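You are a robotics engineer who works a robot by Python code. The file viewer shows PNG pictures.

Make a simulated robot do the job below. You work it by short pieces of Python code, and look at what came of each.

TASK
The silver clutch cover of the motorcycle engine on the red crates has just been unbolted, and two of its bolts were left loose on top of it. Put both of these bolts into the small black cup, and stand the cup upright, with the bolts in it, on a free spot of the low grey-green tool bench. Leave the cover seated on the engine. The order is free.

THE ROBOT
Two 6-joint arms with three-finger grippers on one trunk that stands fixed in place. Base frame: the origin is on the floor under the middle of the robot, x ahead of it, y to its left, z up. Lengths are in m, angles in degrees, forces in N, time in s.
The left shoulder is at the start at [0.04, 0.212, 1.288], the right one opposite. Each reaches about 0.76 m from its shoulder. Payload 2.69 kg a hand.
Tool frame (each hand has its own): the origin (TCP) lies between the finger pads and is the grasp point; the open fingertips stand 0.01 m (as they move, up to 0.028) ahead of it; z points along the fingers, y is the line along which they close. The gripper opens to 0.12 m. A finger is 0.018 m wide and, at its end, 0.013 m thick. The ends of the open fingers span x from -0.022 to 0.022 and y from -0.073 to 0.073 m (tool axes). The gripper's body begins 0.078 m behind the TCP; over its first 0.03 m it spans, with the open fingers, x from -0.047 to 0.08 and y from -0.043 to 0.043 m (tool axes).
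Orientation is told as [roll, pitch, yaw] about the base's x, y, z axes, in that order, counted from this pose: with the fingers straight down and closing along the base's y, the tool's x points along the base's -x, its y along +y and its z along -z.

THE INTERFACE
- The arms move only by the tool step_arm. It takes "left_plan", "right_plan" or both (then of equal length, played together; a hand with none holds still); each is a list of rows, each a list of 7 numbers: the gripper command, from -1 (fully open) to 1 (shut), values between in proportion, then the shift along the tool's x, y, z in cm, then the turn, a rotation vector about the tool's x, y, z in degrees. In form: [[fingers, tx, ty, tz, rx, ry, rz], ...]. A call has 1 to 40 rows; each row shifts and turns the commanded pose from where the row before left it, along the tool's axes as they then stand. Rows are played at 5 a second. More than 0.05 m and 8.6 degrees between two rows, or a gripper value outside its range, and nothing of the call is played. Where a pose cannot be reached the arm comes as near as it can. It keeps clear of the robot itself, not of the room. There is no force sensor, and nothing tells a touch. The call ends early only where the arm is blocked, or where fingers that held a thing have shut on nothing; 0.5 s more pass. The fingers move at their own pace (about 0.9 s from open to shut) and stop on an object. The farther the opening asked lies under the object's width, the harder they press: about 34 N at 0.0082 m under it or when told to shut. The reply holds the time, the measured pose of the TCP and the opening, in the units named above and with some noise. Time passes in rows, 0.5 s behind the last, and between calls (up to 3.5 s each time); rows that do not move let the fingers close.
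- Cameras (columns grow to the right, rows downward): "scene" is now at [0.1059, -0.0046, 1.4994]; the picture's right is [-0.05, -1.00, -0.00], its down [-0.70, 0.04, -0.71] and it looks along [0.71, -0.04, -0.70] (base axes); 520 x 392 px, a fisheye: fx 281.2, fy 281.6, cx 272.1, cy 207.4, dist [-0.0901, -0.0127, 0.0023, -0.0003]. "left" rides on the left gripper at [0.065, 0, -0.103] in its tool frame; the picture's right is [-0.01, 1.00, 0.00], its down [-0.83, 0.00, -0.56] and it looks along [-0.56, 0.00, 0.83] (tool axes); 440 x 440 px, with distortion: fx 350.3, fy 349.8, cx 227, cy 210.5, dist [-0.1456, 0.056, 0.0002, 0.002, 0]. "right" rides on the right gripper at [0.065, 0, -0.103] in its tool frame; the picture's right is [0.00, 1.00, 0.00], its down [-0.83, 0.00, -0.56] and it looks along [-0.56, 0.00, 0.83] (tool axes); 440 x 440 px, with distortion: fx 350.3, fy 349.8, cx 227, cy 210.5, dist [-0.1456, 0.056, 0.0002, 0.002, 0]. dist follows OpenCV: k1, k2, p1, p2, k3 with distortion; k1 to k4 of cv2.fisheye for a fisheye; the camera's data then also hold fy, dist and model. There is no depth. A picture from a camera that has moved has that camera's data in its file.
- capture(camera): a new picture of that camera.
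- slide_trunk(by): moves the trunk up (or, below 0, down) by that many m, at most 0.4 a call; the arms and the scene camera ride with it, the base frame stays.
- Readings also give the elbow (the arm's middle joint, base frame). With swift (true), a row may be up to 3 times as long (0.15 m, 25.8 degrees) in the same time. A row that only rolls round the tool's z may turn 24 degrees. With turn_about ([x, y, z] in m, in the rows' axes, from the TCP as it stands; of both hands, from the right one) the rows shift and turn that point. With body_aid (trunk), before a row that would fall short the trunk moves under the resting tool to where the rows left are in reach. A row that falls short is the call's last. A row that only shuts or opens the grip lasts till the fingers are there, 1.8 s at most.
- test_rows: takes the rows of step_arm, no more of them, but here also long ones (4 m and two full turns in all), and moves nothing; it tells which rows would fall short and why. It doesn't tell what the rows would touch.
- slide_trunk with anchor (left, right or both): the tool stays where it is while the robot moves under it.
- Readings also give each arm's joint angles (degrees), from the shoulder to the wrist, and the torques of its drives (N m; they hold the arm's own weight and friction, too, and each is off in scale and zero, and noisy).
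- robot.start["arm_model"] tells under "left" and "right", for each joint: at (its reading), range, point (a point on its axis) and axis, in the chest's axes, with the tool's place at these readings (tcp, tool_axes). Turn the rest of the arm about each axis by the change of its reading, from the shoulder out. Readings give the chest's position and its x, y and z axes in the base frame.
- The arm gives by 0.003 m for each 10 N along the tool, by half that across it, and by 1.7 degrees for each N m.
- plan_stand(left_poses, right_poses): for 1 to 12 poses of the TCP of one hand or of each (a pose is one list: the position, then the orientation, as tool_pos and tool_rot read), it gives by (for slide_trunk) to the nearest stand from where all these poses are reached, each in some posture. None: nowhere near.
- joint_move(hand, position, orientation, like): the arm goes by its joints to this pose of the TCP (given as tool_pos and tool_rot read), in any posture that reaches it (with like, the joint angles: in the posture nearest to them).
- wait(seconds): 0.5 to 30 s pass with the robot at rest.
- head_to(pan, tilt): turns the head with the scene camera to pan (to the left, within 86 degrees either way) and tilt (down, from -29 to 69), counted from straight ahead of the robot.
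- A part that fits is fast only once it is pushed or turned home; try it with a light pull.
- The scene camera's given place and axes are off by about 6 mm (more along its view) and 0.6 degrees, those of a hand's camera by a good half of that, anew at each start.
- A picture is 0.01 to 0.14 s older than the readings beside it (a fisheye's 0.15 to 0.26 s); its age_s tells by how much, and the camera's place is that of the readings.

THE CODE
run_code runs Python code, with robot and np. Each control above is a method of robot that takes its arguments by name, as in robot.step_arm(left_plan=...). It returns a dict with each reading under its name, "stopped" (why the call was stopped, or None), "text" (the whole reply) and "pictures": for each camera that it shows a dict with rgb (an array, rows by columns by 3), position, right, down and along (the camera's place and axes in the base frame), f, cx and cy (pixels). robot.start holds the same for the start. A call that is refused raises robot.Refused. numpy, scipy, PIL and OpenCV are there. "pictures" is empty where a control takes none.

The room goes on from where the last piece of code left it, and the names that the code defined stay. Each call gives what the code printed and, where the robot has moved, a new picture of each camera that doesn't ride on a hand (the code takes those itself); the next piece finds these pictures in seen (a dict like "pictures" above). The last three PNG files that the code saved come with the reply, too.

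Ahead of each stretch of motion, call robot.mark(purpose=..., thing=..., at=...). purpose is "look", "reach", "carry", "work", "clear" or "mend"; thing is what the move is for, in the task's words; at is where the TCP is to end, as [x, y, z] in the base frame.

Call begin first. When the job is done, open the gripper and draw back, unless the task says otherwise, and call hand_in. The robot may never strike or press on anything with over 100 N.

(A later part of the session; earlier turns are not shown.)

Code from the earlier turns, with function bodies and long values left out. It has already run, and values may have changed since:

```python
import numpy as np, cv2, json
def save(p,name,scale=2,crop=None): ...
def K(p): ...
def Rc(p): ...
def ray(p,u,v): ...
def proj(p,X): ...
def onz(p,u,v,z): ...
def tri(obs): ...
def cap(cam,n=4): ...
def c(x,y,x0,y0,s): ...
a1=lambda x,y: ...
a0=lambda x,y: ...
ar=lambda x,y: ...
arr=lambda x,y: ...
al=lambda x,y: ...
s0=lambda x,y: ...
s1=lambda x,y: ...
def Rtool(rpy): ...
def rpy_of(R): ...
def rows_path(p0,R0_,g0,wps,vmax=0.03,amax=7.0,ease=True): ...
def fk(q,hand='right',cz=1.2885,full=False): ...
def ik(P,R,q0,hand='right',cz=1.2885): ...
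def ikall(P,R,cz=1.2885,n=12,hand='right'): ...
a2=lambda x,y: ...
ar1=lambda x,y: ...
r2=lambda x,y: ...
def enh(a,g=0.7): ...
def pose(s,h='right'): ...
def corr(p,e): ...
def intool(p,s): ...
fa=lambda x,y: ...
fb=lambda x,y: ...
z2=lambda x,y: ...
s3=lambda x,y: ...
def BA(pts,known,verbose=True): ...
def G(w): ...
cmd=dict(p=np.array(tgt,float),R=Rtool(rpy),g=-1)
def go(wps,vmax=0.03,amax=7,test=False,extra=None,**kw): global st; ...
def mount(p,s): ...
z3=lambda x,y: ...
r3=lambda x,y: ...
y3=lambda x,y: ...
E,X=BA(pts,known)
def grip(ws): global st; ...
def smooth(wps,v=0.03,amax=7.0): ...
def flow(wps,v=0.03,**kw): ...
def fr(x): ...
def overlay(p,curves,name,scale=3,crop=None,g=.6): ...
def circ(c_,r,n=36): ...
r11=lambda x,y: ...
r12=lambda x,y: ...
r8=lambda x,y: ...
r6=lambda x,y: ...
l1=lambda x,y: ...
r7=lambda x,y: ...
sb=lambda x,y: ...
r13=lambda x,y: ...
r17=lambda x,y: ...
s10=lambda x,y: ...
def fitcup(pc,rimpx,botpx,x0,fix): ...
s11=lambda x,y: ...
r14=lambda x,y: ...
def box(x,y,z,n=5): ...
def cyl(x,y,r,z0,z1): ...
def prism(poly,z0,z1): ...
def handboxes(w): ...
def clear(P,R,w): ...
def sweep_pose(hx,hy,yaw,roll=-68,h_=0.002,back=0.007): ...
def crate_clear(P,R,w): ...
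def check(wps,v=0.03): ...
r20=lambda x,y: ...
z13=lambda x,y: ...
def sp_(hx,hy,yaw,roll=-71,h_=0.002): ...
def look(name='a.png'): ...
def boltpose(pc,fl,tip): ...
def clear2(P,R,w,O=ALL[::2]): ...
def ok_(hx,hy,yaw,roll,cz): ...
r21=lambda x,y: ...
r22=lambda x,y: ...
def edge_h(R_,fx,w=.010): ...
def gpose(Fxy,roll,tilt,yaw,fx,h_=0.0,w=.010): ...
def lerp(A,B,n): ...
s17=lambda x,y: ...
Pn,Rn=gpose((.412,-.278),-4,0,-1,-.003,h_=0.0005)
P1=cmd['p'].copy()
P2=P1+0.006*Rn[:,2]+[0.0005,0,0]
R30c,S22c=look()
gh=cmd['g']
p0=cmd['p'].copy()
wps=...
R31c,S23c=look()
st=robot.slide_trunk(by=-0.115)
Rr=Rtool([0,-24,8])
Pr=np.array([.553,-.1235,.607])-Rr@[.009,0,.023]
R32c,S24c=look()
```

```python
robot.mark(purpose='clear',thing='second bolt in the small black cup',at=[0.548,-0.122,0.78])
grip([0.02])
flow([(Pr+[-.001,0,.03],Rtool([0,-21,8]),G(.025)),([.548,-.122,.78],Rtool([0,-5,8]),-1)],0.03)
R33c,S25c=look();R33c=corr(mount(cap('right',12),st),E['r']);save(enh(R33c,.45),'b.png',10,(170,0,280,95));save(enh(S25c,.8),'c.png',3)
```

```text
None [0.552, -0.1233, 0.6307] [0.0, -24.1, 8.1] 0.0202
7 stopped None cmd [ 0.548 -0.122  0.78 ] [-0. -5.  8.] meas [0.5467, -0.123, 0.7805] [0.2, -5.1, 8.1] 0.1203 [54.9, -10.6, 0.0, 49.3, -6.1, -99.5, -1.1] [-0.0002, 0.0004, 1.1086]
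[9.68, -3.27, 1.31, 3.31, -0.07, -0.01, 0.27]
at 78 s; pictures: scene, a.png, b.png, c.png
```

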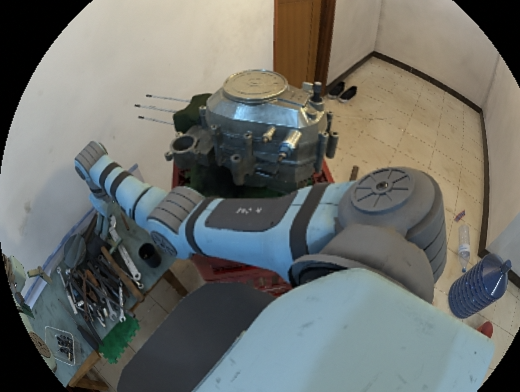

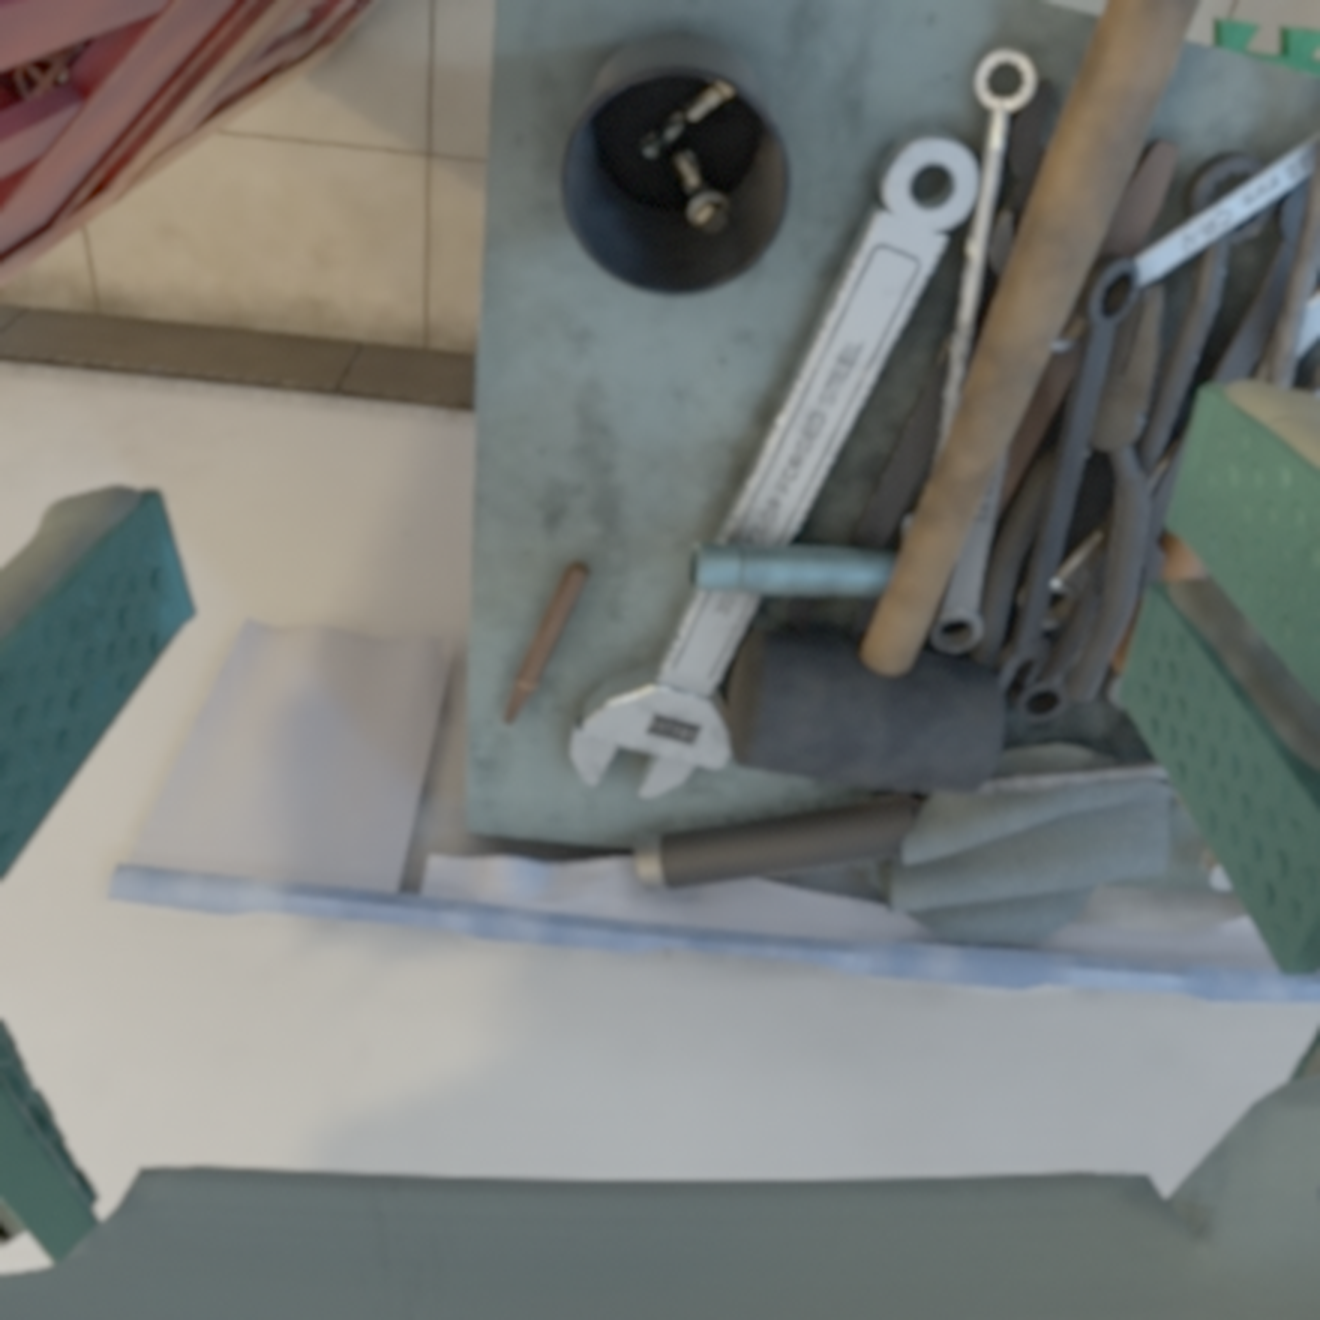

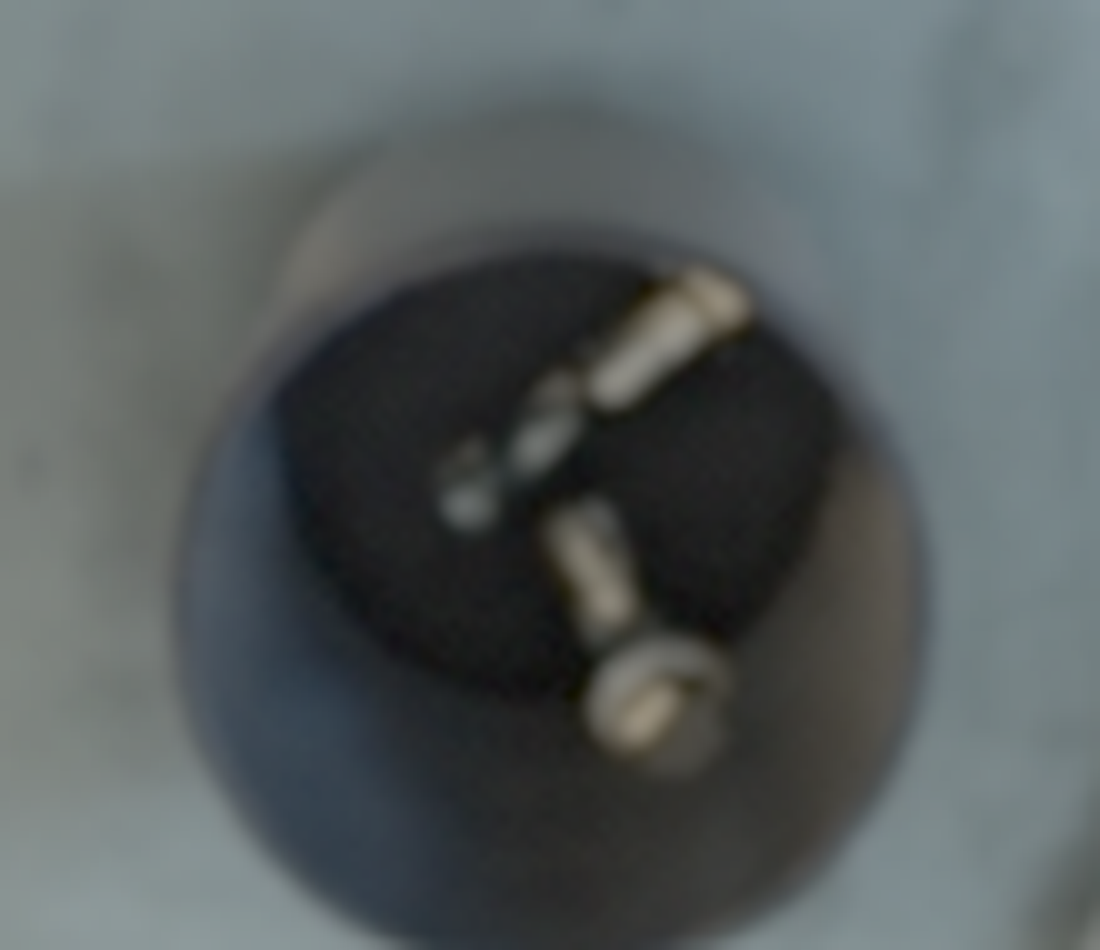

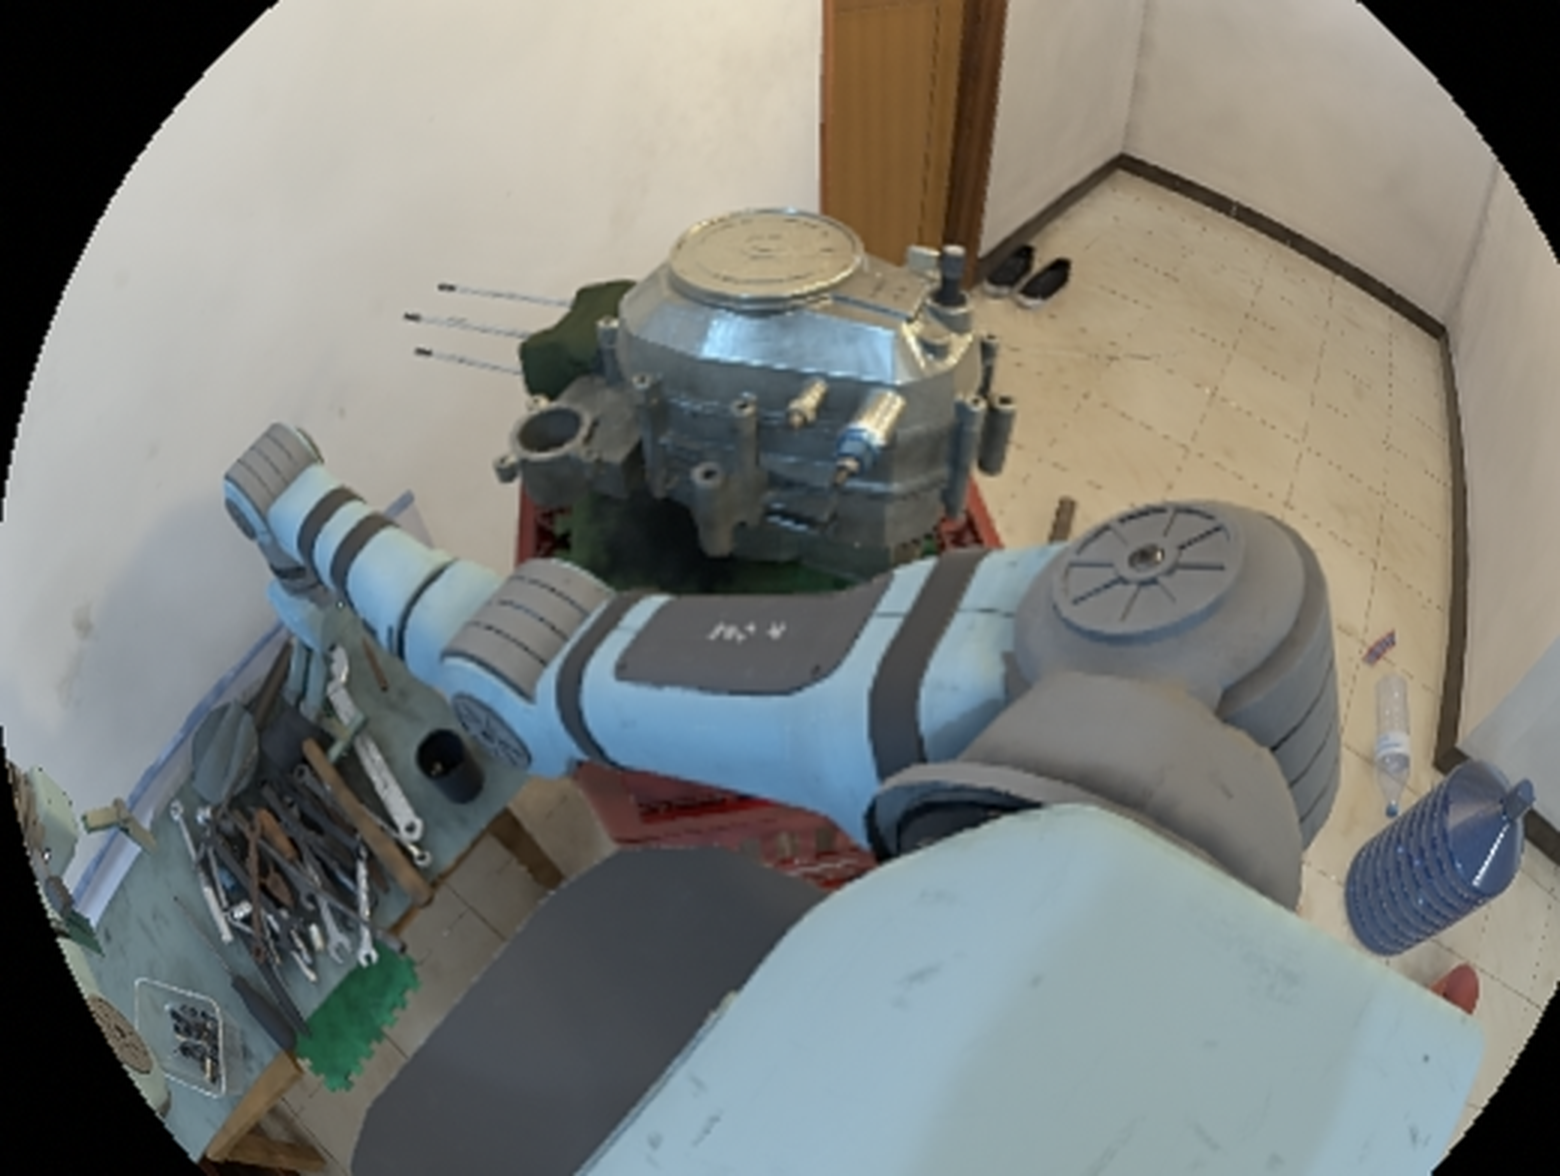

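Request:
hand_in()

```text
Handed in.
```

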